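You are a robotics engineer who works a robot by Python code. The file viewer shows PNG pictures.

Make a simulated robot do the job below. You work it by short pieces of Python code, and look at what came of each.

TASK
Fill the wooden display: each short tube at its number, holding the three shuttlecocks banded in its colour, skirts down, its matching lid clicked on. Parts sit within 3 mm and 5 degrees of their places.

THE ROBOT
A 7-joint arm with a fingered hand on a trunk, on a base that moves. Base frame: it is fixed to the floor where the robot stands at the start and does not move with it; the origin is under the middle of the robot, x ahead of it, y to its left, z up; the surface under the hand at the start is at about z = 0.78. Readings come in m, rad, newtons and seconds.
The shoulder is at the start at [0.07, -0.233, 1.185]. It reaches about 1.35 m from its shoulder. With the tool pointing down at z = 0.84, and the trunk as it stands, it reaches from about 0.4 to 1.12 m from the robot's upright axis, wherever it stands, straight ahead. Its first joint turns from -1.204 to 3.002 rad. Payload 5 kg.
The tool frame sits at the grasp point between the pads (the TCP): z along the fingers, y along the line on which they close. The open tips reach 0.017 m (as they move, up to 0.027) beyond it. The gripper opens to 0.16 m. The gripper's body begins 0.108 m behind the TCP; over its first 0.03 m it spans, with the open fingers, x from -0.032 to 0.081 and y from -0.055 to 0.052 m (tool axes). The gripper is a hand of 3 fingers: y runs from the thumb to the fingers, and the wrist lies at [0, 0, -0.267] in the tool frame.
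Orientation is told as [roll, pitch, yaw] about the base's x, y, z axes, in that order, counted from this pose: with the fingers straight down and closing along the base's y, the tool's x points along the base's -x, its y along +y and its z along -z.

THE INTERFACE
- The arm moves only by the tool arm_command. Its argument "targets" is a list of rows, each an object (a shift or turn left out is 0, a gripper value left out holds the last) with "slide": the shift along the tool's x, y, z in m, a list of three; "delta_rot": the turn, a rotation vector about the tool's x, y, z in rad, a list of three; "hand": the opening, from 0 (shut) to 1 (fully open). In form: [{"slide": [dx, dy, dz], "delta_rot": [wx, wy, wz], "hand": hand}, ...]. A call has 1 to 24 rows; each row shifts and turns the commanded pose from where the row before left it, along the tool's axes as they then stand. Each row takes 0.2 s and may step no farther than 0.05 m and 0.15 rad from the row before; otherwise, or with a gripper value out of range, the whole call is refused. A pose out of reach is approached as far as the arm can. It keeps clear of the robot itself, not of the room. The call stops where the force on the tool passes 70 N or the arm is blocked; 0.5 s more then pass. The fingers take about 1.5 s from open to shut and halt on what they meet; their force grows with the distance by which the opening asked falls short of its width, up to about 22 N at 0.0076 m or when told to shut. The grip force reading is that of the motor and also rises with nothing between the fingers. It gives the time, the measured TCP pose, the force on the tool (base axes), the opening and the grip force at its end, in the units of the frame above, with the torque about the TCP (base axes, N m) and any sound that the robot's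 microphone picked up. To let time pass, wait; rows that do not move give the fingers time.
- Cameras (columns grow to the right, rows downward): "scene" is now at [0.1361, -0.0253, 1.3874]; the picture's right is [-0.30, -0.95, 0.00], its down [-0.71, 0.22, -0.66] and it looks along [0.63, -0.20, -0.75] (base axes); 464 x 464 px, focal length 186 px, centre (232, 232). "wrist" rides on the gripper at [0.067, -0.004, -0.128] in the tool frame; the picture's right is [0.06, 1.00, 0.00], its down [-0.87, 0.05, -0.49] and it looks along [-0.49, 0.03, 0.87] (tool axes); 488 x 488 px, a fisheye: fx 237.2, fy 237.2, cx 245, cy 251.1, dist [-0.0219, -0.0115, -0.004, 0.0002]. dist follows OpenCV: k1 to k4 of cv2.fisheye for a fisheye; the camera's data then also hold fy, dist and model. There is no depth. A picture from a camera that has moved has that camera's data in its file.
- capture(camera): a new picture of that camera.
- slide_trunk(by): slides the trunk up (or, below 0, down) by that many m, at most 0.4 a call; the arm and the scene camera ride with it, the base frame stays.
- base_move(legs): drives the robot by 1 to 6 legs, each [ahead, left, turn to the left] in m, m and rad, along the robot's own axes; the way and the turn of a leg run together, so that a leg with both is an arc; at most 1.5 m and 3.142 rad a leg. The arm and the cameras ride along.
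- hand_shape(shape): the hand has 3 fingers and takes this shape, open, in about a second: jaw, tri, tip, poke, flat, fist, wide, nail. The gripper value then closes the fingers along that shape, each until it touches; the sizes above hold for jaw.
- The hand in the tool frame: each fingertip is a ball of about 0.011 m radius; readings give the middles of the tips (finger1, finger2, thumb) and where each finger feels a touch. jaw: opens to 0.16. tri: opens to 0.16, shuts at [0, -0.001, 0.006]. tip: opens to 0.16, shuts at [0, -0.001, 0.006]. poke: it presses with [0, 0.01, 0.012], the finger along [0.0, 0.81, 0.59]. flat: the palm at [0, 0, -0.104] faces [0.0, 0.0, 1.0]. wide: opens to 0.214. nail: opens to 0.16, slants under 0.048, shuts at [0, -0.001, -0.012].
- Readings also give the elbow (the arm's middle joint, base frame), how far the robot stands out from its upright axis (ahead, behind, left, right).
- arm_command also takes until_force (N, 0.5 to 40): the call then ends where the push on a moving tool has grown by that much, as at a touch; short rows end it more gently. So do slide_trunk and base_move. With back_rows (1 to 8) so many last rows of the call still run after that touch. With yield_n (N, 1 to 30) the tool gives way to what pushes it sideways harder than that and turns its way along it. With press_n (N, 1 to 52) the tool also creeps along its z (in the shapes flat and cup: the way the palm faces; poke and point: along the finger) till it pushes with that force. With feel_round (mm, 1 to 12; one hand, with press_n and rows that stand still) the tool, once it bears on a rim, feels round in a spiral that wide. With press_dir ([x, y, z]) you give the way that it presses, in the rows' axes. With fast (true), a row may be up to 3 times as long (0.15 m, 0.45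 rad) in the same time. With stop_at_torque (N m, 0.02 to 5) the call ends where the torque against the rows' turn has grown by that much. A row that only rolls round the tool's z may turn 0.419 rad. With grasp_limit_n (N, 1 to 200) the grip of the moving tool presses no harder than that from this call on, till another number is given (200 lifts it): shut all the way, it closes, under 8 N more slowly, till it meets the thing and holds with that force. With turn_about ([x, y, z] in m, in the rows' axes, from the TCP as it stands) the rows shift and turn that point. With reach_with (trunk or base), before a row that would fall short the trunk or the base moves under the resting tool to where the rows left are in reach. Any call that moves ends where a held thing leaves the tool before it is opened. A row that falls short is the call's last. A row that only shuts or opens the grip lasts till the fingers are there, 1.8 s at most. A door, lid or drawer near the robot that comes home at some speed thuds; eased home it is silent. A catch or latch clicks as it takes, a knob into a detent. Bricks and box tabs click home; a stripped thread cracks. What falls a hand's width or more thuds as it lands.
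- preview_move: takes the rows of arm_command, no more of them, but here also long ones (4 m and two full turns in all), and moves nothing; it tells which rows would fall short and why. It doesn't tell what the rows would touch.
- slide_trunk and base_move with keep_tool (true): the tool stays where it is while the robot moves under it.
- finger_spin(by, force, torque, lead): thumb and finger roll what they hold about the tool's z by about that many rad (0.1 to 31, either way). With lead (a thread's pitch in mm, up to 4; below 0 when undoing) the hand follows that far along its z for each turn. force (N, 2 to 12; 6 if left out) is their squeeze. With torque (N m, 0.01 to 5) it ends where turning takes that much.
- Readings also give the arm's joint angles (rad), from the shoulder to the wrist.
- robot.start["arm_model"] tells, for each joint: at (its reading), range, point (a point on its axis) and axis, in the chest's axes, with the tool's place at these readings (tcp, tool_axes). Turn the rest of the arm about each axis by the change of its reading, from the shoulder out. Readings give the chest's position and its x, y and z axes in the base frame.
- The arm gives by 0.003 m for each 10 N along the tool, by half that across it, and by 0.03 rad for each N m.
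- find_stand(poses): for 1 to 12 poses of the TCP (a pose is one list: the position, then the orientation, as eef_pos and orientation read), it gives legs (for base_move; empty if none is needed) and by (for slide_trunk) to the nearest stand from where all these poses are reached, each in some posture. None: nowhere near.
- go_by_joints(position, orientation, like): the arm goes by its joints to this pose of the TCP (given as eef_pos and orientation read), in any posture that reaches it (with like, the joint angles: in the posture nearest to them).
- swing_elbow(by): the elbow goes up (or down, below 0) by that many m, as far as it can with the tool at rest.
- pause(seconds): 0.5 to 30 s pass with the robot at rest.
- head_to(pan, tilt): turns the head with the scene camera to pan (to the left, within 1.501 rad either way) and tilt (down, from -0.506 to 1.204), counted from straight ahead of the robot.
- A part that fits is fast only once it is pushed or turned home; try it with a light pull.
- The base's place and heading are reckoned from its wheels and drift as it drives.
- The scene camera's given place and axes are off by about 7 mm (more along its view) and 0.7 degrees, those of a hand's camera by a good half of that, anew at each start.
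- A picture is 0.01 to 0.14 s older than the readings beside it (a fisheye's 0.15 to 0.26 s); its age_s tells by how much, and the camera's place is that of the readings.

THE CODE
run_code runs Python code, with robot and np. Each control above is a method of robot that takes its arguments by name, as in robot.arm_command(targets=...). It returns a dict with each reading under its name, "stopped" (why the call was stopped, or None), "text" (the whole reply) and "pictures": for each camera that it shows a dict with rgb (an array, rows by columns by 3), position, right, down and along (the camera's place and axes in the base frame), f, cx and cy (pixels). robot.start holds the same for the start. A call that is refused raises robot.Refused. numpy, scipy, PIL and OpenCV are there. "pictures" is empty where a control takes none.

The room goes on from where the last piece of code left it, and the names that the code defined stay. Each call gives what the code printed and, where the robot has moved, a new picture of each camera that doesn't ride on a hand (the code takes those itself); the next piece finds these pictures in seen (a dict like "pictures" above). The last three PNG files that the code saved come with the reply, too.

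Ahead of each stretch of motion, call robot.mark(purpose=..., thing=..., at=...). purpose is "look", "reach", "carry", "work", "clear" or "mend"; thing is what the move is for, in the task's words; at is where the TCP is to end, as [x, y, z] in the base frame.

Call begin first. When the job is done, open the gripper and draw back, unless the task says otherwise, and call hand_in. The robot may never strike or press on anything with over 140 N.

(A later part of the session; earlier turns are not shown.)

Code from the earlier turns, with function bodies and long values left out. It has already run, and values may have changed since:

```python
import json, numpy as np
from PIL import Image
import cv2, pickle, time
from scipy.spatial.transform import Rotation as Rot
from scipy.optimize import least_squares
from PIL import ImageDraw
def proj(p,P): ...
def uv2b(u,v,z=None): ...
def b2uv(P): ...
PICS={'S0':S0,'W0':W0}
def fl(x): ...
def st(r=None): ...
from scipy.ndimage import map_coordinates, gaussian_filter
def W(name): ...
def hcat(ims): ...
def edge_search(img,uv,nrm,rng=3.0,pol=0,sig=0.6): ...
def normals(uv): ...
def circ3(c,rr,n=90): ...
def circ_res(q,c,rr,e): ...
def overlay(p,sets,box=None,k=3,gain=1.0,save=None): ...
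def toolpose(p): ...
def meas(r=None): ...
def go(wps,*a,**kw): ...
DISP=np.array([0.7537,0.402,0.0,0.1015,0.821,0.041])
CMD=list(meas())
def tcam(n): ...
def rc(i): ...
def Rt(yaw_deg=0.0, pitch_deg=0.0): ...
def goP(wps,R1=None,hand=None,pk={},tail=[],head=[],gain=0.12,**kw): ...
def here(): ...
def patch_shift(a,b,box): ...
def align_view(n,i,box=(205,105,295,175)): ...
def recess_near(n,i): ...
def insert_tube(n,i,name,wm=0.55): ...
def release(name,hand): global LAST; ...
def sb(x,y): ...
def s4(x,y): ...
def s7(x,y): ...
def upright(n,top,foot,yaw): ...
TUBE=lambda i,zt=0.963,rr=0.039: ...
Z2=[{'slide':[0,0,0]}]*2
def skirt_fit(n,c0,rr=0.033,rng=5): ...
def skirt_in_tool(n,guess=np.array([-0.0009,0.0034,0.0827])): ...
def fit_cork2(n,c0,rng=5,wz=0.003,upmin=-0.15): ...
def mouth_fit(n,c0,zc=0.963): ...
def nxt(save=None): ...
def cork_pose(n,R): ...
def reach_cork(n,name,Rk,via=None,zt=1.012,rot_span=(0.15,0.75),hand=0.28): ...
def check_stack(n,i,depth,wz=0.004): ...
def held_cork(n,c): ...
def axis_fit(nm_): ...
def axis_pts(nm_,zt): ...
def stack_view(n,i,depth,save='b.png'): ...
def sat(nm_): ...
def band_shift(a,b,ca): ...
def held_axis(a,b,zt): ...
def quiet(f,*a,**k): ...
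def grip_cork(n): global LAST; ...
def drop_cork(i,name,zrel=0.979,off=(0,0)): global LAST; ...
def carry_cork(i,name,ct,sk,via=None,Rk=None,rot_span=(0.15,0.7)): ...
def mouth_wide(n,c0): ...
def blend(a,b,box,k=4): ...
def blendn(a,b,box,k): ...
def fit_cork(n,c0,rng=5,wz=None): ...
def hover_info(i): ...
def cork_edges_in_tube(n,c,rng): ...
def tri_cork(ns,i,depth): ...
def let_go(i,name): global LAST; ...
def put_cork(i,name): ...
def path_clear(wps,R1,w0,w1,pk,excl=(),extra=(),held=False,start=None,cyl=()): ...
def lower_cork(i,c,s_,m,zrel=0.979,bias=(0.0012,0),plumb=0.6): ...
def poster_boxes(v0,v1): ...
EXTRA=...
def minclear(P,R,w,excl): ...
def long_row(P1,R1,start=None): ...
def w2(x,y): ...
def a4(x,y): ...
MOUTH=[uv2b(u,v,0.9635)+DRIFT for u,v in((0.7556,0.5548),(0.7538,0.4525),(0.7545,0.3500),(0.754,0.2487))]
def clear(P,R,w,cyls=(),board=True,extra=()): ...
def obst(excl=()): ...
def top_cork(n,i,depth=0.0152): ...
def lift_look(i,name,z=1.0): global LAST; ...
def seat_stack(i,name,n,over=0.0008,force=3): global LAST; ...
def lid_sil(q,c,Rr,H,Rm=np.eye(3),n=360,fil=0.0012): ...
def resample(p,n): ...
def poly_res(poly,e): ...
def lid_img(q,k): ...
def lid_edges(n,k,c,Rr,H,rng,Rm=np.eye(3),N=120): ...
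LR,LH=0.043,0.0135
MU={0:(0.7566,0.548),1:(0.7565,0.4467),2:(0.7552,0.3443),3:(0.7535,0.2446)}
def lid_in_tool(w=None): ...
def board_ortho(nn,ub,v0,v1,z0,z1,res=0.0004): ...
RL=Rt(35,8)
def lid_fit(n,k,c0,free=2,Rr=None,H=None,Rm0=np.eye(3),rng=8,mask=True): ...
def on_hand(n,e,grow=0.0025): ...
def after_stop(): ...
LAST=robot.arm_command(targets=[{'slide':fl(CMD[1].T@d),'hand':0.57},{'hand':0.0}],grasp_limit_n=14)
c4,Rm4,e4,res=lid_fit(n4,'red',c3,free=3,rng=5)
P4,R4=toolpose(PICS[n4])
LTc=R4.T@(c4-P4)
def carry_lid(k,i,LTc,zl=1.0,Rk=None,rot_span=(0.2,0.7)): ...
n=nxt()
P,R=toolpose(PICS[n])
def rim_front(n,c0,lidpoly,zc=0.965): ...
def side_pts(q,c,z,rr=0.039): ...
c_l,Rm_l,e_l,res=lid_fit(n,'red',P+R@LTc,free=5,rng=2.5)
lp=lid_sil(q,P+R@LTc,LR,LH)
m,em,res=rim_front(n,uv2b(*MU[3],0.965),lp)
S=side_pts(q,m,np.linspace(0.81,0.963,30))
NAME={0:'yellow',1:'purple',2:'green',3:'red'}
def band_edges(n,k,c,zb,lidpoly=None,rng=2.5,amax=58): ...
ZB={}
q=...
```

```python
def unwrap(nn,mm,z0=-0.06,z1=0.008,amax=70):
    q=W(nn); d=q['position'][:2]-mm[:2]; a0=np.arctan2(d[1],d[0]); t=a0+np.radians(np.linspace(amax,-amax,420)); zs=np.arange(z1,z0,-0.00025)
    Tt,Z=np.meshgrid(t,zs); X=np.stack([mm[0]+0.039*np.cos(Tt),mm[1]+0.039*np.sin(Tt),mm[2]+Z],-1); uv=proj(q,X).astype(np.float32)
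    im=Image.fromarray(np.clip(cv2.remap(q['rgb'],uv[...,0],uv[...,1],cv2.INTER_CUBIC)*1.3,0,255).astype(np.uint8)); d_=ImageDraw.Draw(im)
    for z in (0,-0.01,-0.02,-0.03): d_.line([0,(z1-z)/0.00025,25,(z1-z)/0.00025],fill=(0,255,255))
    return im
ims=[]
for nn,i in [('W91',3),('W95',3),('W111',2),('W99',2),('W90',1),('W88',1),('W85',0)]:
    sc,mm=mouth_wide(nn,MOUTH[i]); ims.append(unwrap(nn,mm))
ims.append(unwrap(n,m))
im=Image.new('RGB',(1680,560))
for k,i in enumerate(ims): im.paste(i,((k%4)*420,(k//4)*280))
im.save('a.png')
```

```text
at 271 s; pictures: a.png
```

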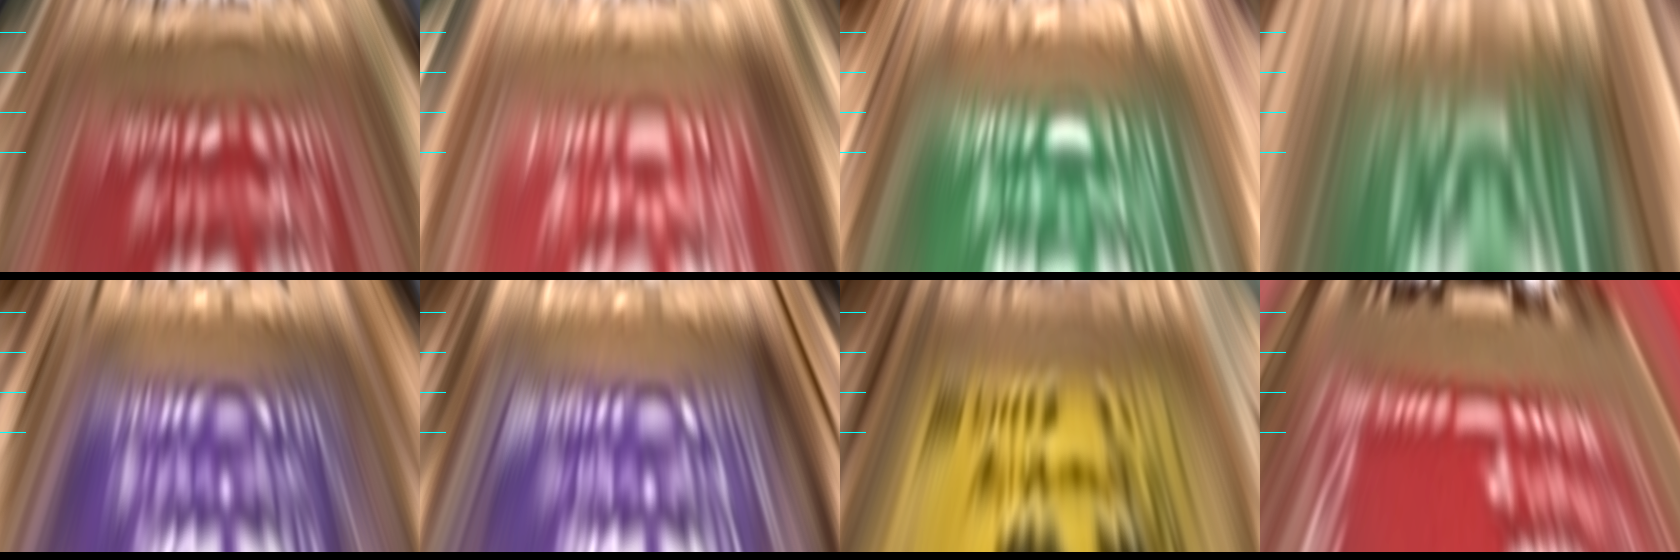

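```python
CB={'red':[0,-1,1],'purple':[0,-1,1],'green':[-1,0,1],'yellow':[0.2,0.8,-1]}
def band_img(q,k):
    rgb=q['rgb'].astype(float); return ((rgb@np.array(CB[k],float))/(rgb.sum(-1)+20)*300)[...,None]
def band_edges(n,k,c,zb,lidpoly=None,rng=2.5,amax=None):
    q=W(n); d=q['position'][:2]-c[:2]; a0=np.arctan2(d[1],d[0]); amax=amax or np.degrees(np.arccos(0.039/np.linalg.norm(d)))-12; t=a0+np.radians(np.linspace(-amax,amax,60))
    X=np.stack([c[0]+0.039*np.cos(t),c[1]+0.039*np.sin(t),np.full_like(t,zb)],1); uv=proj(q,X)
    tg=np.gradient(uv,axis=0); nr=np.stack([tg[:,1],-tg[:,0]],1); nr/=np.linalg.norm(nr,axis=1,keepdims=True)
    dn=proj(q,X-[0,0,0.003])-uv; nr*=np.sign((dn*nr).sum(1))[:,None]
    e,m=edge_search(band_img(q,k),uv,nr,rng,pol=+1,sig=0.6)
    ok=m>0.4*np.median(m)
    if lidpoly is not None: ok&=poly_res(lidpoly,e)>2.0
    return e[ok]
for nn,i in [('W91',3),('W93',3),('W95',3),('W111',2),('W109',2),('W99',2),('W90',1),('W88',1),('W85',0),('W84',0)]:
    sc,mm=mouth_wide(nn,MOUTH[i]); q=W(nn); y=np.r_[mm[:2],mm[2]-0.016]
    for it in range(3):
        e=band_edges(nn,NAME[i],mm,y[2],rng=2.5 if it==0 else 1.5)
        s_=least_squares(lambda z:circ_res(q,np.r_[mm[:2],z],0.039,e),[y[2]],loss='soft_l1',f_scale=0.3,x_scale=1e-3); y[2]=s_.x[0]
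    s2=least_squares(lambda x:circ_res(q,np.r_[x,y[2]],0.039,e),mm[:2],loss='soft_l1',f_scale=0.3,x_scale=1e-3)
    print(nn,i,'band below rim %.1f'%((mm[2]-y[2])*1000),len(e),'res %.2f'%np.median(np.abs(s_.fun)),'free xy',np.round(b2uv(np.r_[s2.x-mm[:2],0])[:2]*1000,2))
def tube_fit(n,i,c0,lidpoly,zr=0.965,db=0.0165):
    q=W(n); xx=np.r_[c0[:2],zr-db]
    for it in range(4):
        e=band_edges(n,NAME[i],xx,xx[2],lidpoly,rng=3 if it<2 else 1.5)
        s_=least_squares(lambda x:circ_res(q,np.r_[x,xx[2]],0.039,e),xx[:2],loss='soft_l1',f_scale=0.3,x_scale=1e-3); xx[:2]=s_.x
    return np.r_[xx[:2],zr],e,np.median(np.abs(s_.fun))
m2,eb,res=tube_fit(n,3,m,lp); print(b2uv(m2),len(eb),res,'lid-mouth',b2uv(P+R@LTc-m2)*1000)
q=W(n); S=side_pts(q,m2,np.linspace(0.82,0.963,30))
overlay(PICS[n],[(eb,(0,255,0)),(proj(q,S[0]),(0,255,255)),(proj(q,S[1]),(0,255,255)),(proj(q,circ3(m2,0.0382)),(255,255,0)),(proj(q,circ3(np.r_[m2[:2],0.8208],0.039)),(0,0,255))],(195,120,315,200),12,1.3,'a.png')
```

```text
W91 3 band below rim 19.5 60 res 0.10 free xy [ 0.02 -0.05]
W93 3 band below rim 19.0 60 res 0.10 free xy [0.02 0.  ]
W95 3 band below rim 19.0 60 res 0.20 free xy [0.   0.13]
W111 2 band below rim 18.3 60 res 0.10 free xy [-0.02  0.2 ]
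W109 2 band below rim 18.7 60 res 0.10 free xy [0.01 0.04]
W99 2 band below rim 17.9 58 res 0.10 free xy [-0.01 -0.04]
W90 1 band below rim 16.6 60 res 0.20 free xy [ 0.02 -0.07]
W88 1 band below rim 16.7 57 res 0.18 free xy [-0.04  0.26]
W85 0 band below rim 19.5 54 res 0.30 free xy [ 0.14 -0.33]
W84 0 band below rim 19.6 52 res 0.31 free xy [ 0.05 -0.1 ]
[0.7528 0.2424 0.965 ] 60 0.10744264802426265 lid-mouth [-0.9314  1.1068 36.9757]
at 271 s; pictures: a.png
```

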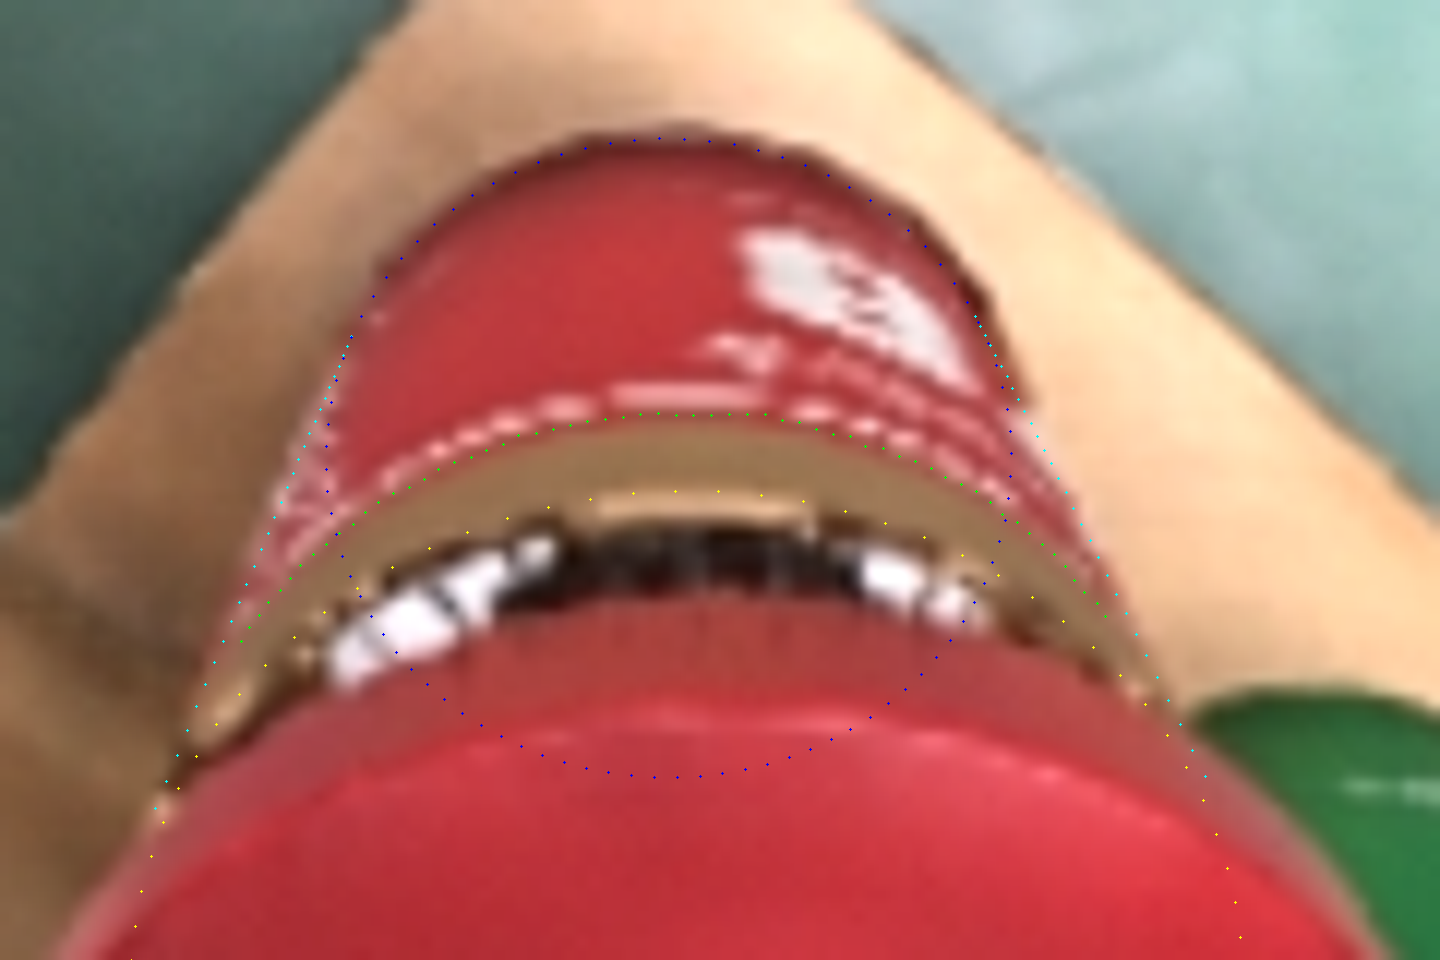

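```python
DB={0:0.019,1:0.0172,2:0.0184,3:0.019}
def lid_off(n,i,LTc,save='a.png',zr=0.965):
    P,R=toolpose(PICS[n]); q=W(n); cl=P+R@LTc; lp=lid_sil(q,cl,LR,LH,R@RL.T)
    m,eb,res=tube_fit(n,i,uv2b(*MU[i],zr),lp,zr,DB[i]); print(n,'tube',b2uv(m),len(eb),'res %.2f'%res,'lid-mouth',np.round(b2uv(cl-m)*1000,2))
    S=side_pts(q,m,np.linspace(0.82,0.963,30))
    overlay(PICS[n],[(eb,(0,255,0)),(proj(q,S[0]),(0,255,255)),(proj(q,S[1]),(0,255,255)),(resample(lp,100),(0,0,255))],(175,115,335,300),6,1.3,save)
    return cl-m,m
off,m=lid_off(n,3,LTc)
T=CMD[0]-off+[0,0,0.006]
r=goP([np.r_[T[:2],CMD[0][2]-0.008],T],RL,pk=dict(vmax=0.011,vstart=0.006,vend=0.004,blend=0.004),tail=Z2,gain=0)
time.sleep(0.3); n=nxt(); off,m=lid_off(n,3,LTc)
```

```text
W116 tube [0.7532 0.2428 0.965 ] 60 res 0.10 lid-mouth [-1.37  0.73 36.98]
t=272.8 rows 5 at [0.7568 0.2405 0.9884] err [ 0.6 -0.4  0.3] [-0.16  0.12  0.15] F [-0.1, 0.3, -0.4] w 0.0778 gf 13.5
    mean force: [0.27, -0.13, -0.13] | touch: [[0.0129, 0.0437, 0.0058], [-0.0118, 0.044, 0.0065], [-0.0006, -0.0402, 0.0052]]
W117 tube [0.754  0.2435 0.965 ] 51 res 0.10 lid-mouth [ 1.38 -0.22  4.42]
at 273 s; pictures: scene, a.png
```

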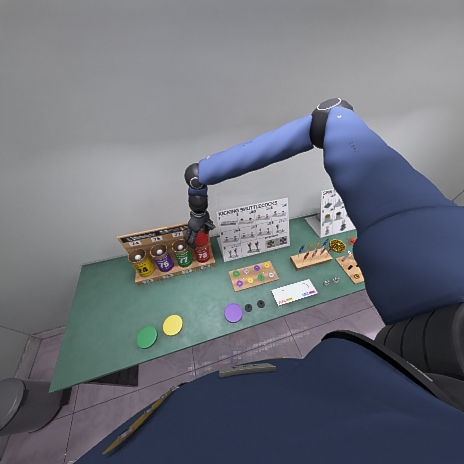

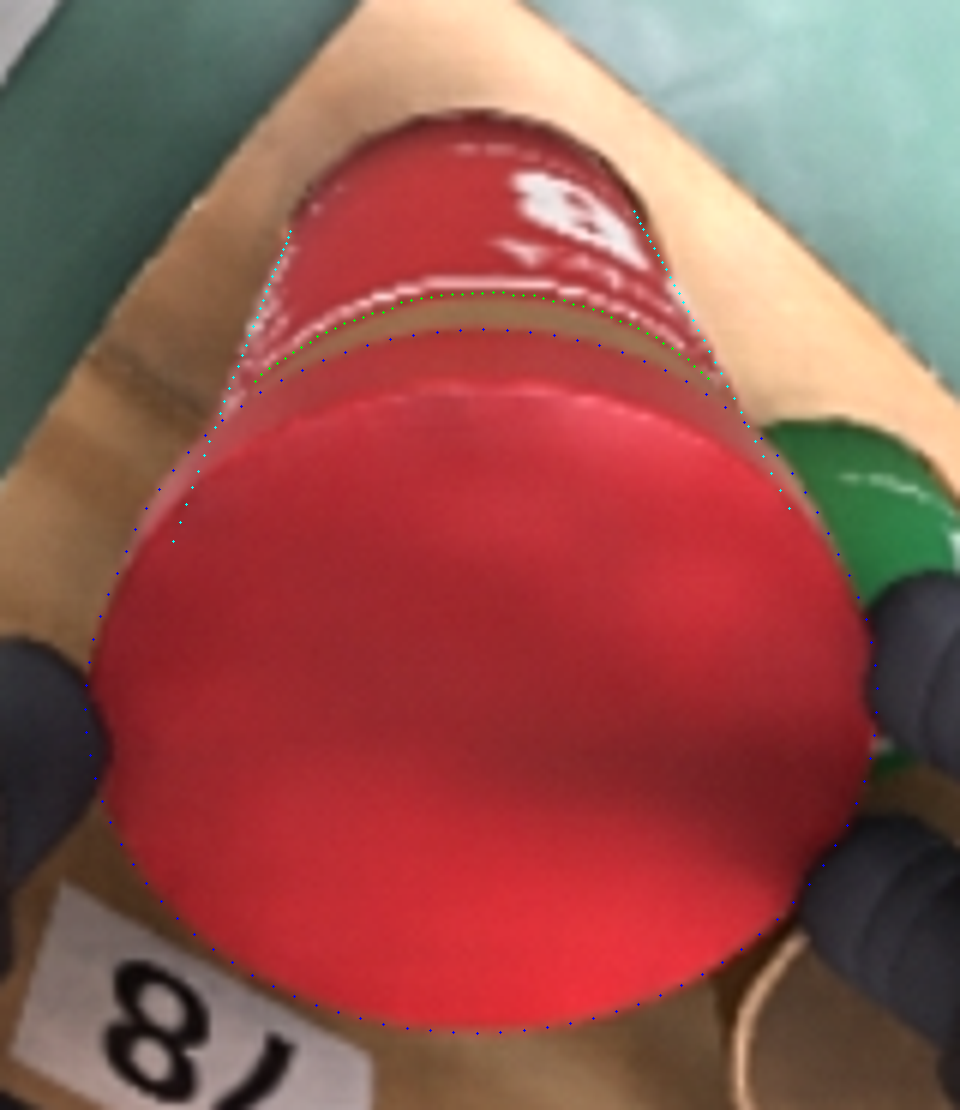

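```python
def descend(d0,total,step=0.0015,uf=4):
    global LAST
    rows=[{'slide':fl(CMD[1].T@np.r_[d0[:2],-0.0015])}]+[{'slide':fl(CMD[1].T@[0,0,-step])}]*int(round((total-0.0015)/step))
    z0=meas()[0][2]; LAST=robot.arm_command(targets=rows,until_force=uf); st()
    z1=meas()[0][2]; CMD[0]=CMD[0]+np.r_[d0[:2],z1-z0]; print('went down %.1f mm'%((z0-z1)*1000),LAST.get('ft_torque'))
descend(-0.8*off,0.0195)
time.sleep(0.4); n=nxt(); P,R=toolpose(PICS[n]); print('lid bottom',b2uv(P+R@LTc))
overlay(PICS[n],[(resample(lid_sil(W(n),P+R@LTc,LR,LH),100),(0,0,255))],(175,115,335,300),6,1.3,'a.png')
```

```text
t=274.6 uvz [0.7537 0.2406 0.983 ] rpy [-0.22 -7.96 35.26] F [-1.2, 0.2, 3.0] w 0.078 gf 14.2 stopped stopped in row 6: the force on the tool changed by as much as was asked; the commanded pose now lies on the row's line, as far along as the tool got
    touch: [[0.0142, 0.0439, 0.0065], [-0.0115, 0.0448, 0.0081], [0.0005, -0.0403, 0.0046]] | joints allow a turn about the tool's z of: [2.443, -3.84] | stopped in row 6: the force on the tool changed by as much as was asked; the commanded pose now lies on the row's line, as far along as the tool got
went down 5.5 mm [-0.02, -0.04, -0.01]
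lid bottom [0.7523 0.2434 0.964 ]
at 275 s; pictures: scene, a.png
```

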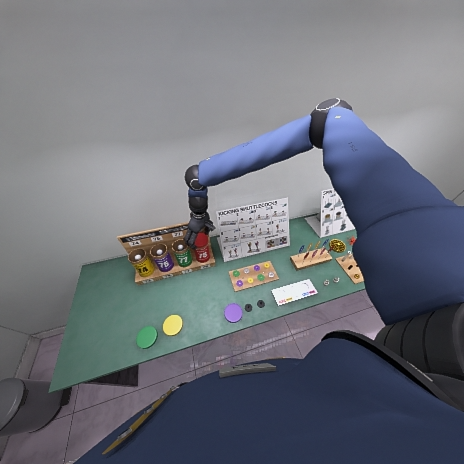

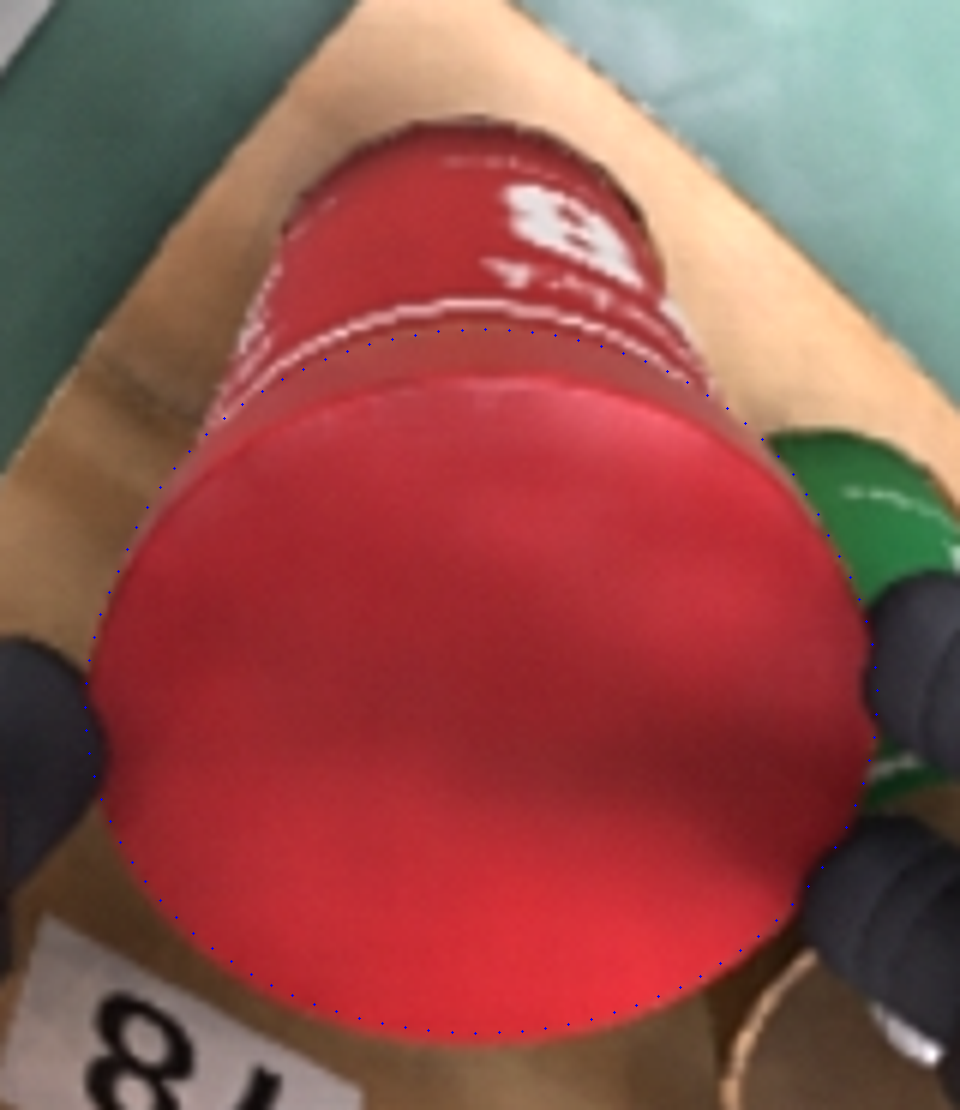

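```python
def top_edge(n,k,c,Rm,rng=2.5):
    """front arc of the lid's top face (bright top against darker wall)"""
    q=W(n); d=q['position'][:2]-c[:2]; a0=np.arctan2(d[1],d[0]); t=a0+np.radians(np.linspace(-45,45,40))
    X=c+np.stack([(LR-0.0005)*np.cos(t),(LR-0.0005)*np.sin(t),np.full_like(t,LH-0.0005)],1)@Rm.T; return proj(q,X)
def line_pts(n,k,c,zb,lidpoly,rng=2.5):
    q=W(n); d=q['position'][:2]-c[:2]; a0=np.arctan2(d[1],d[0]); amax=np.degrees(np.arccos(0.039/np.linalg.norm(d)))-14; t=a0+np.radians(np.linspace(-amax,amax,60))
    X=np.stack([c[0]+0.039*np.cos(t),c[1]+0.039*np.sin(t),np.full_like(t,zb)],1); uv=proj(q,X)
    tg=np.gradient(uv,axis=0); nr=np.stack([tg[:,1],-tg[:,0]],1); nr/=np.linalg.norm(nr,axis=1,keepdims=True)
    img=q['rgb'].astype(float)@np.array([0.3,0.59,0.11])*(-1 if k=='yellow' else 1); s=np.arange(-rng,rng+.01,0.1); Pp=uv[:,None]+s[None,:,None]*nr[:,None]
    f_=lambda o:map_coordinates(img,[Pp[...,1]+o*nr[:,1:2],Pp[...,0]+o*nr[:,0:1]],order=3,mode='nearest')
    m=f_(0)-0.5*(f_(-1.6)+f_(1.6)); kk=m.argmax(1); e=uv+s[kk][:,None]*nr
    ok=(m.max(1)>12)&(kk>0)&(kk<len(s)-1)
    if lidpoly is not None: ok&=poly_res(lidpoly,e)>1.0
    return e[ok]
def line_fit(n,i,c0,lidpoly,zr=0.965,dl=0.025):
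    q=W(n); xx=np.r_[c0[:2],zr-dl]
    for it in range(4):
        e=line_pts(n,NAME[i],xx,xx[2],lidpoly,rng=3.5 if it<2 else 1.5)
        s_=least_squares(lambda x:circ_res(q,np.r_[x,xx[2]],0.039,e),xx[:2],loss='soft_l1',f_scale=0.3,x_scale=1e-3); xx[:2]=s_.x
    return np.r_[xx[:2],zr],e,np.median(np.abs(s_.fun))
ims=[]
for nn in ['W116','W117','W118']:
    P,R=toolpose(PICS[nn]); q=W(nn)
    cl,Rm_l,e_l,res=lid_fit(nn,'red',P+R@LTc,free=5,rng=3)
    lp=lid_sil(q,cl,LR,LH,Rm_l); mm,e,res2=line_fit(nn,3,m,lp)
    print(nn,'lid in tool',np.round(R.T@(cl-P)*1000,2),'tilt uv',np.round(b2uv(np.degrees(Rot.from_matrix(Rm_l).as_rotvec())),2),'%.2f'%res,'tube',b2uv(mm),len(e),'%.2f'%res2,'lid-tube',np.round(b2uv(cl-mm)*1000,2),'TCP-tube',np.round(b2uv(P-mm)*1000,2))
    ims.append(overlay(PICS[nn],[(e,(0,255,0)),(e_l,(0,0,255))],(185,125,325,300),4,1.3))
hcat(ims).save('a.png')
```

```text
W116 lid in tool [ 2.42  3.53 19.99] tilt uv [ 0.91 -0.79  0.  ] 0.40 tube [0.7533 0.2427 0.965 ] 49 0.10 lid-tube [-1.69  1.02 35.83] TCP-tube [ 0.05 -2.01 55.98]
W117 lid in tool [ 2.37  3.49 18.67] tilt uv [-0.33 -0.02  0.  ] 0.30 tube [0.7541 0.2436 0.965 ] 54 0.20 lid-tube [ 0.93 -0.21  4.6 ] TCP-tube [ 2.75 -3.14 23.43]
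W118 lid in tool [ 1.97  3.21 19.49] tilt uv [ 2.67 -5.16  0.  ] 0.65 tube [0.7533 0.2434 0.965 ] 38 0.20 lid-tube [-0.74  0.2  -1.61] TCP-tube [ 0.46 -2.79 17.97]
at 275 s; pictures: a.png
```

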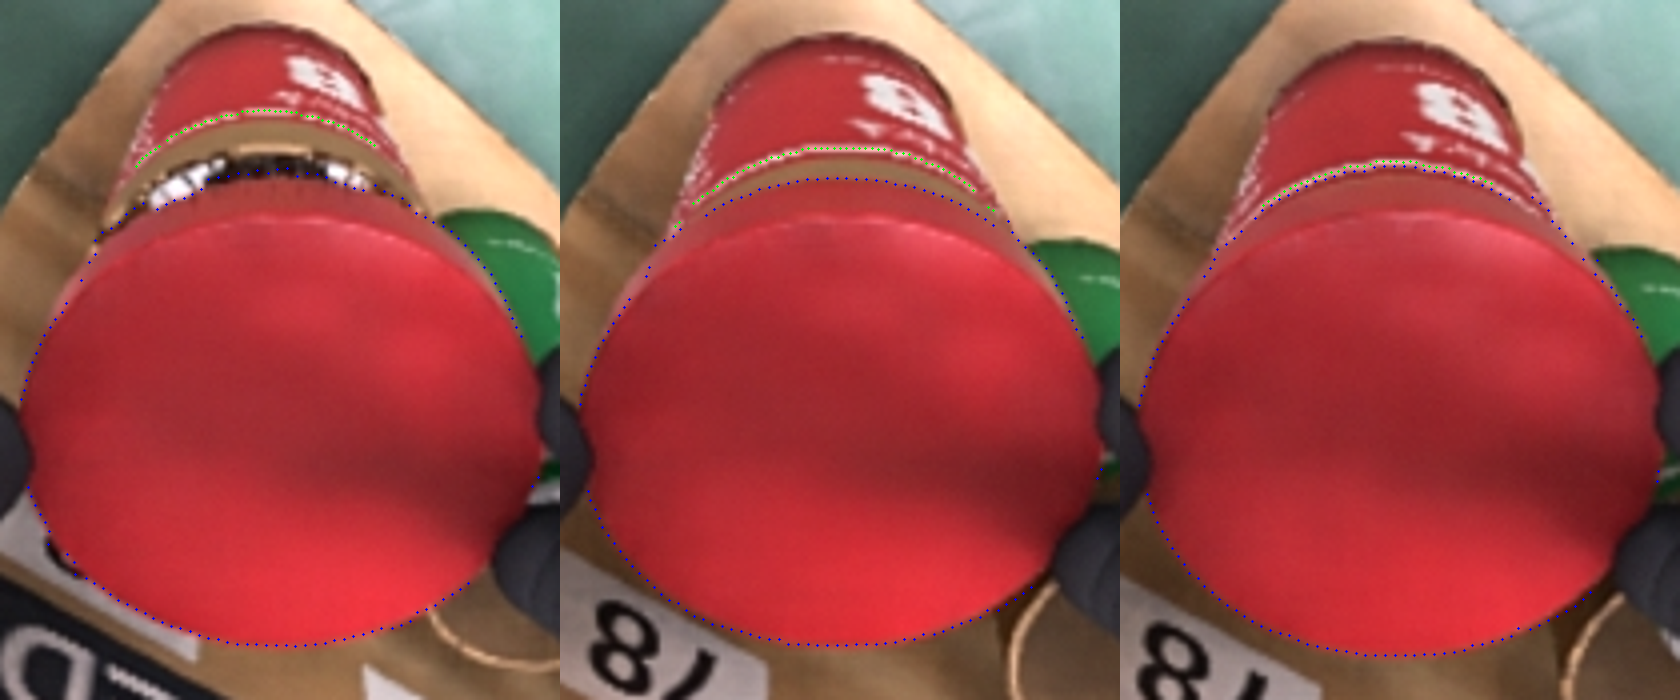

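```python
robot.mark(purpose='work',thing='red lid',at=fl(CMD[0]-[0,0,0.011]))
d=uv2b(0.0013,0.0,0)
LAST=robot.arm_command(targets=[{'slide':fl(CMD[1].T@(0.3*d+[0,0,0.0018]))},{'slide':fl(CMD[1].T@(0.7*d))}]); CMD[0]=CMD[0]+d+[0,0,0.0018]; st()
time.sleep(0.3); n=nxt()
def lid_state(nn,i,save='a.png',rng=3):
    k=NAME[i]; P,R=toolpose(PICS[nn]); q=W(nn)
    cl,Rm_l,e_l,res=lid_fit(nn,k,P+R@LTc,free=5,rng=rng)
    lp=lid_sil(q,cl,LR,LH,Rm_l); mm,e,res2=line_fit(nn,i,uv2b(*MU[i],0.965),lp)
    print(nn,'lid in tool',np.round(R.T@(cl-P)*1000,2),'tilt uv',np.round(b2uv(np.degrees(Rot.from_matrix(Rm_l).as_rotvec())),2),'%.2f'%res,'tube',b2uv(mm),len(e),'%.2f'%res2,'lid-tube',np.round(b2uv(cl-mm)*1000,2),'TCP-tube',np.round(b2uv(P-mm)*1000,2))
    overlay(PICS[nn],[(e,(0,255,0)),(e_l,(0,0,255))],(175,115,335,300),6,1.3,save); return cl,Rm_l,mm
lid_state(n,3)
```

```text
t=275.3 uvz [0.7564 0.2415 0.9845] rpy [-0.08 -7.9  35.28] F [0.0, 0.8, 0.1] w 0.078 gf 13.2 stopped None
    touch: [[0.0144, 0.0441, 0.0068], [-0.0116, 0.0439, 0.007], [-0.0002, -0.04, 0.0054]] | joints allow a turn about the tool's z of: [2.443, -3.84]
W119 lid in tool [ 1.86  3.56 18.68] tilt uv [ 0.71 -0.67  0.  ] 0.31 tube [0.7557 0.2443 0.965 ] 53 0.19 lid-tube [-0.71  0.52  0.73] TCP-tube [ 0.75 -2.78 19.49]
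at 275 s; pictures: scene, a.png
```

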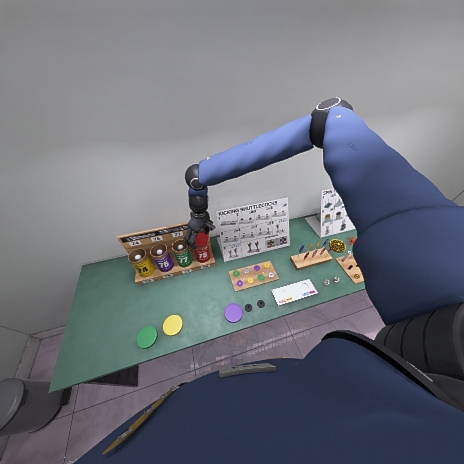

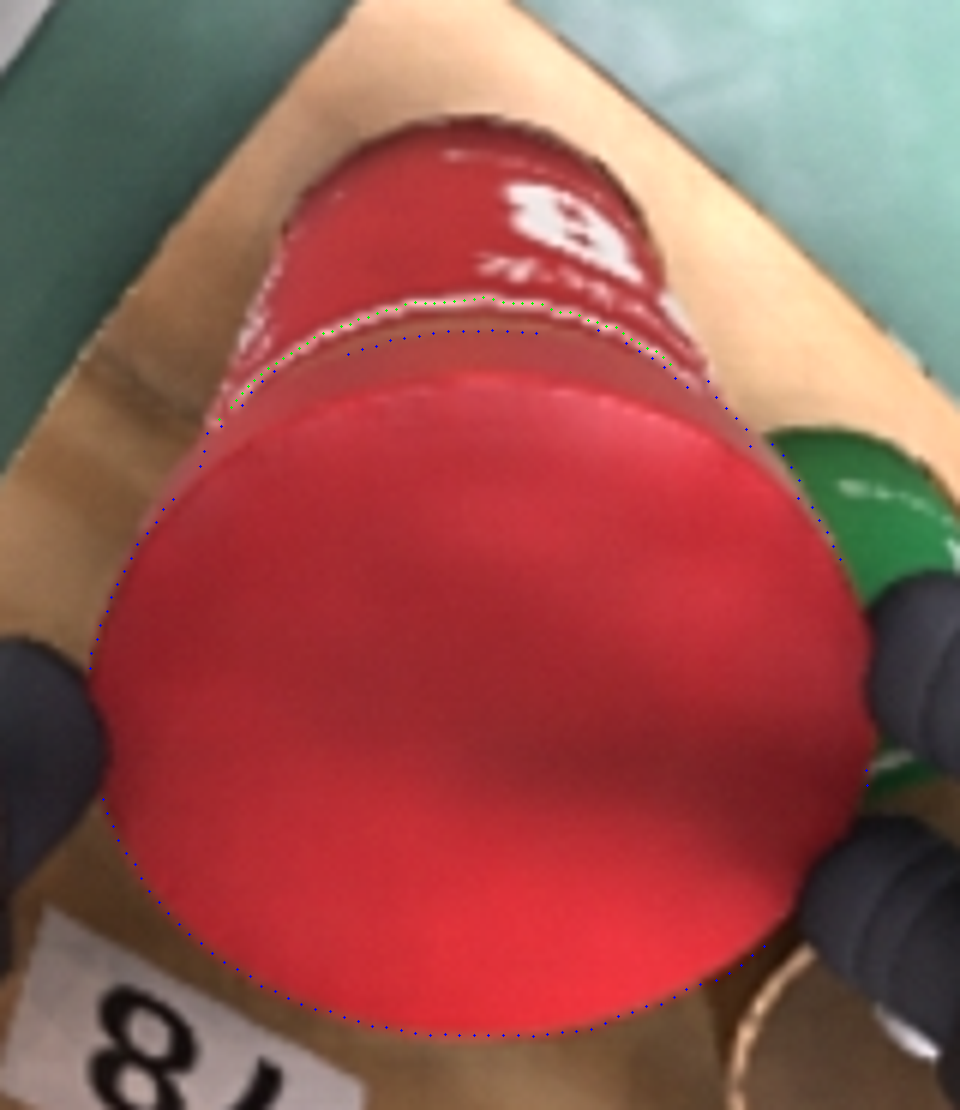

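```python
d=uv2b(0.0015,0.0,0)
LAST=robot.arm_command(targets=[{'slide':fl(CMD[1].T@d)}]); CMD[0]=CMD[0]+d
time.sleep(0.4); n=nxt(); lid_state(n,3,'b.png')
descend(np.zeros(3),0.0165,uf=5)
time.sleep(0.4); n=nxt(); P,R=toolpose(PICS[n]); print('lid bottom',b2uv(P+R@LTc))
overlay(PICS[n],[(resample(lid_sil(W(n),P+R@LTc,LR,LH),100),(0,0,255))],(175,115,335,300),6,1.3,'a.png')
```

```text
W120 lid in tool [ 1.98  3.53 18.96] tilt uv [ 0.87 -0.6   0.  ] 0.31 tube [0.7552 0.2434 0.965 ] 57 0.19 lid-tube [1.46 0.03 0.55] TCP-tube [ 2.94 -3.18 19.62]
t=277.1 uvz [0.7562 0.2413 0.9835] rpy [ 0.05 -7.87 35.27] F [0.0, -0.1, 2.8] w 0.0775 gf 14.0 stopped stopped in row 4: the force on the tool changed by as much as was asked; the commanded pose now lies on the row's line, as far along as the tool got
    touch: [[0.0135, 0.0422, 0.0072], [-0.0113, 0.0439, 0.0074], [0.0002, -0.0402, 0.0059]] | joints allow a turn about the tool's z of: [2.443, -3.84] | stopped in row 4: the force on the tool changed by as much as was asked; the commanded pose now lies on the row's line, as far along as the tool got
went down 1.2 mm [0.11, -0.02, 0.0]
lid bottom [0.7547 0.2441 0.9645]
at 277 s; pictures: scene, b.png, a.png
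```

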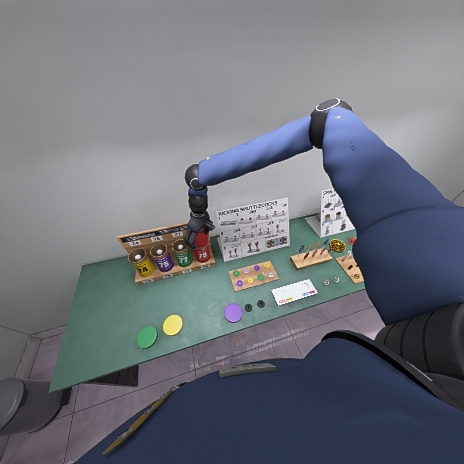

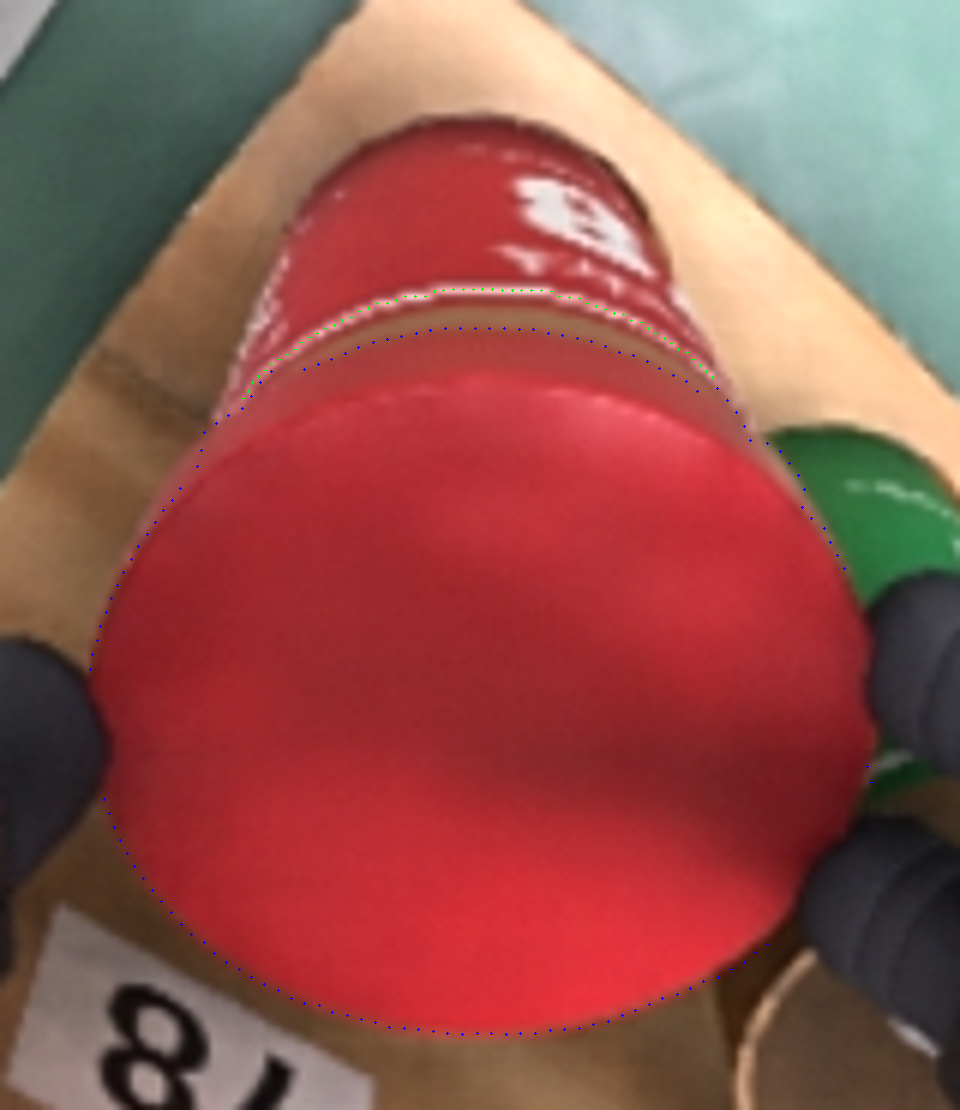

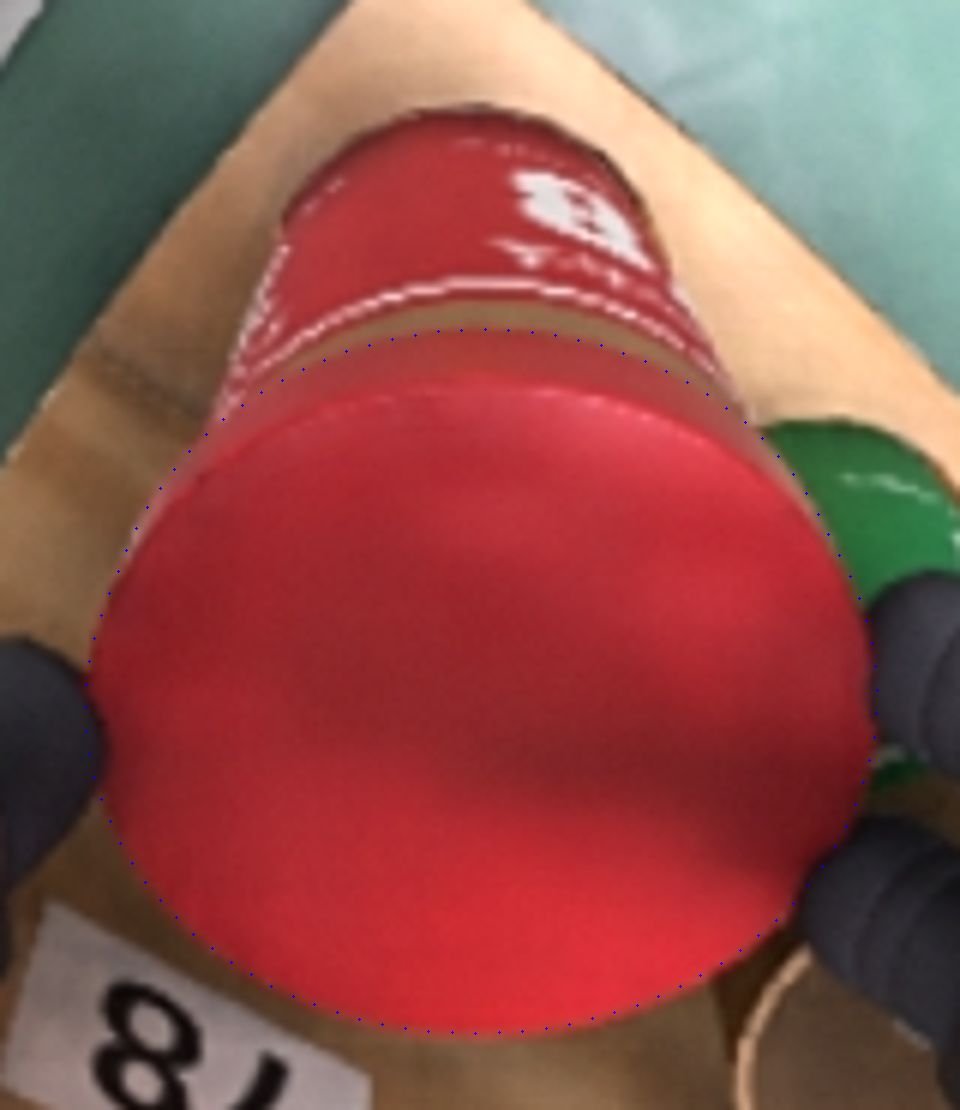

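```python
def top_fit(n,k,ct,Rt_l,rng=3,prior=(0.0004,0.03,0.01)):
    """top face circle of the held lid in the tool frame: centre ct (top centre), lid axes Rt_l (tool frame)"""
    tc=tcam(n); rgb=tc['rgb'].astype(float) if 'rgb' in tc else PICS[n]['rgb'].astype(float); q={'rgb':rgb}
    t=np.linspace(0,2*np.pi,180,endpoint=False); x=np.zeros(5); rr=LR-0.0004
    def ring(y,tt=t):
        Rm=Rot.from_rotvec([y[3],y[4],0]).as_matrix()@Rt_l
        return proj(tc,ct+y[:3]+np.stack([rr*np.cos(tt),rr*np.sin(tt),0*tt],1)@Rm.T)
    dirs=np.stack([np.cos(t),np.sin(t),0*t],1)@Rt_l.T; front=dirs[:,0]>0.72; back=dirs[:,0]<0.25
    for it in range(3):
        uv=ring(x); nr=normals(uv); r_=rng if it==0 else 1.8
        eb,mb=edge_search(lid_img(q,k),uv,nr,r_,pol=-1); ef,mf=edge_search(rgb.max(-1)[...,None],uv,nr,r_,pol=-1)
        okb=back&(mb>0.3*np.median(mb[back]))&~on_hand(n,eb,0.0015); okf=front&(mf>0.4*np.median(mf[front]))
        e=np.r_[eb[okb],ef[okf]]
        s_=least_squares(lambda y:np.r_[poly_res(ring(y),e)*np.sqrt(20/len(e))/0.15,y[2]/prior[0]*0.5,y[4]/prior[1]*0.5,y[3]/prior[2]*0.5],x,loss='soft_l1',f_scale=0.7,x_scale=[1e-3]*3+[0.02]*2); x=s_.x
    return x,e,np.median(np.abs(poly_res(ring(x),e)))
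Rl0=R4.T@np.eye(3); ct0=LTc+Rl0@[0,0,LH-0.0004]
ims=[]
for nn in ['W115','W116','W117','W118','W119','W120','W121']:
    x,e,res=top_fit(nn,'red',ct0,Rl0,prior=(0.002,0.1,0.05)); print(nn,np.round(x[:3]*1000,2),np.round(np.degrees(x[3:]),2),len(e),'%.2f'%res)
    if nn in('W117','W121'): ims.append(overlay(PICS[nn],[(e,(0,255,255))],(180,140,330,300),6,1.3))
hcat(ims).save('a.png')
```

```text
W115 [ 0.17  0.14 -0.65] [0.15 0.4 ] 120 0.10
W116 [-0.2  -0.09  0.23] [-1.15  1.02] 116 0.19
W117 [-0.01 -0.11 -0.7 ] [-0.72  1.03] 114 0.31
W118 [ 0.    0.   -1.42] [-0.3 -1.3] 113 0.29
W119 [-0.03 -0.17 -0.74] [-1.17 -0.41] 111 0.27
W120 [-0.02 -0.14 -0.68] [-1.17  0.08] 112 0.22
W121 [ 0.03 -0.2  -1.16] [-1.35  0.39] 112 0.30
at 277 s; pictures: a.png
```

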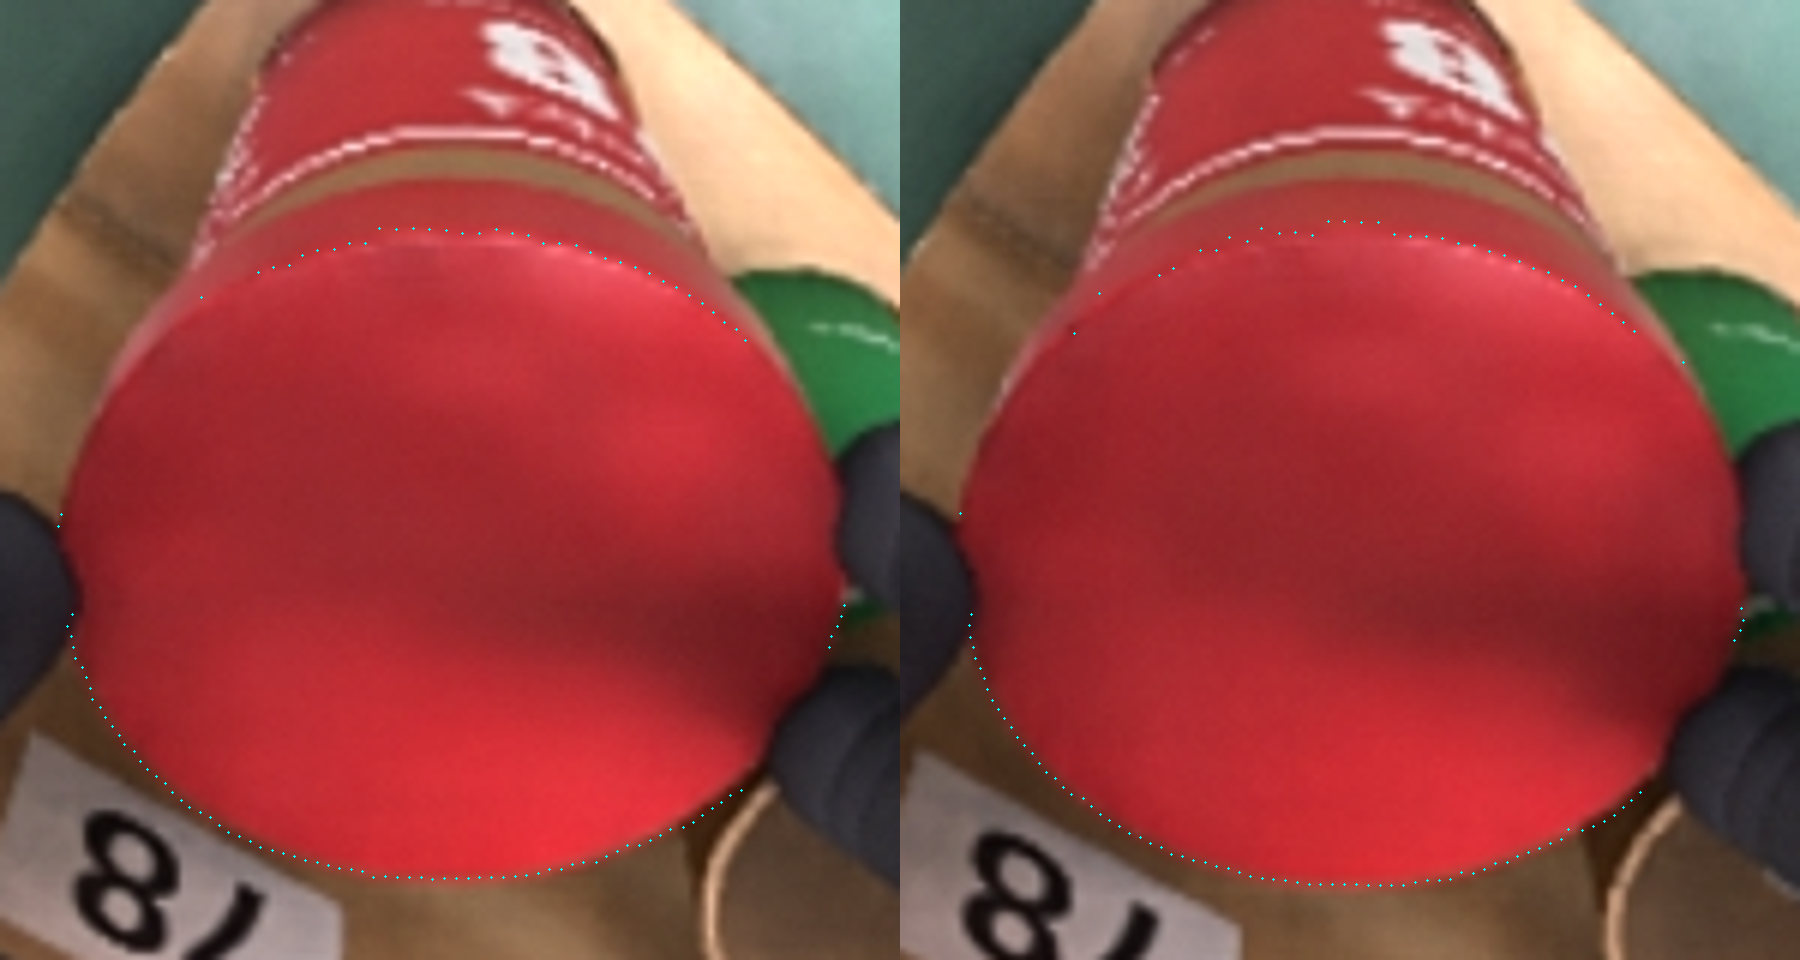

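```python
def side_fit(n,i,c0,z0=0.86,z1=0.93):
    q=W(n); xx=np.array(c0,float); img=q['rgb'].astype(float)
    S=side_pts(q,xx,np.linspace(z0,z1,24)); out=[]
    for k_,s in enumerate(S):
        uv=proj(q,s); tg=np.gradient(uv,axis=0); nr=np.stack([tg[:,1],-tg[:,0]],1); nr/=np.linalg.norm(nr,axis=1,keepdims=True)
        cen=proj(q,np.c_[np.tile(xx[:2],(len(s),1)),s[:,2]]); nr*=np.sign(((uv-cen)*nr).sum(1))[:,None]
        e,m_=edge_search(band_img(q,NAME[i]),uv,nr,2.5,pol=-1); d=((e-uv)*nr).sum(1)*np.linalg.norm(s-q['position'],axis=1)/237.2
        out.append(np.median(d[m_>0])*1000)
    return out
for nn,dz in [('W116',None),('W117',None),('W118',-0.0014),('W120',None),('W121',-0.0010)]:
    P,R=toolpose(PICS[nn]); q=W(nn); cl=P+R@LTc; lp=lid_sil(q,cl,LR,LH)
    zr=0.965 if dz is None else cl[2]-dz
    mm,e,res2=line_fit(nn,3,uv2b(*MU[3],zr),lp,zr); o=cl-mm
    print(nn,'lid-tube uv',np.round(b2uv(o)*1000,2),'tool',np.round(Rt(35,0).T@o*1000,2),len(e),'sides out by',np.round(side_fit(nn,3,mm),2))
```

```text
W116 lid-tube uv [-1.44  0.82 36.98] tool [  0.7    1.5  -36.98] 49 sides out by [1.34 0.86]
W117 lid-tube uv [ 1.29 -0.31  4.42] tool [-0.88 -0.99 -4.42] 54 sides out by [1.13 0.21]
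W118 lid-tube uv [-0.85  0.07 -1.4 ] tool [0.66 0.55 1.4 ] 47 sides out by [1.1  0.38]
W120 lid-tube uv [ 1.47 -0.34  0.61] tool [-1.01 -1.12 -0.61] 56 sides out by [1.37 0.08]
W121 lid-tube uv [ 2.33  0.4  -1.  ] tool [-2.14 -1.01  1.  ] 57 sides out by [ 1.33 -0.04]
at 277 s; pictures: none, as the robot has not moved
```

```python
def lid_meas(i,save='a.png',zr=0.965,wait=0.45):
    time.sleep(wait); nn=nxt(); P,R=toolpose(PICS[nn]); q=W(nn); cl=P+R@LTc; lp=lid_sil(q,cl,LR,LH)
    mm,e,res2=line_fit(nn,i,uv2b(*MU[i],zr),lp,zr); o=cl-mm
    print(nn,'lid-tube uv',np.round(b2uv(o)*1000,2),'tube',b2uv(mm),len(e),'res %.2f'%res2)
    overlay(PICS[nn],[(e,(0,255,0)),(resample(lp,100),(0,0,255))],(175,115,335,300),6,1.3,save); return o
def nudge(d):
    global LAST
    LAST=robot.arm_command(targets=[{'slide':fl(CMD[1].T@np.array(d))}]); CMD[0]=CMD[0]+d
nudge(uv2b(-0.0004,0,0.002)); nudge(uv2b(-0.0011,0.0003,0)); st()
o=lid_meas(3)
```

```text
t=278.0 uvz [0.757  0.2411 0.9843] rpy [-0.11 -7.82 35.19] F [0.7, -1.2, 0.5] w 0.0775 gf 13.8 stopped None
    touch: [[0.0137, 0.0427, 0.0054], [-0.0123, 0.0447, 0.0066], [0.0006, -0.0403, 0.0065]] | joints allow a turn about the tool's z of: [2.443, -3.84]
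W122 lid-tube uv [2.81 0.45 0.26] tube [0.7527 0.2435 0.965 ] 56 res 0.11
at 278 s; pictures: scene, a.png
```

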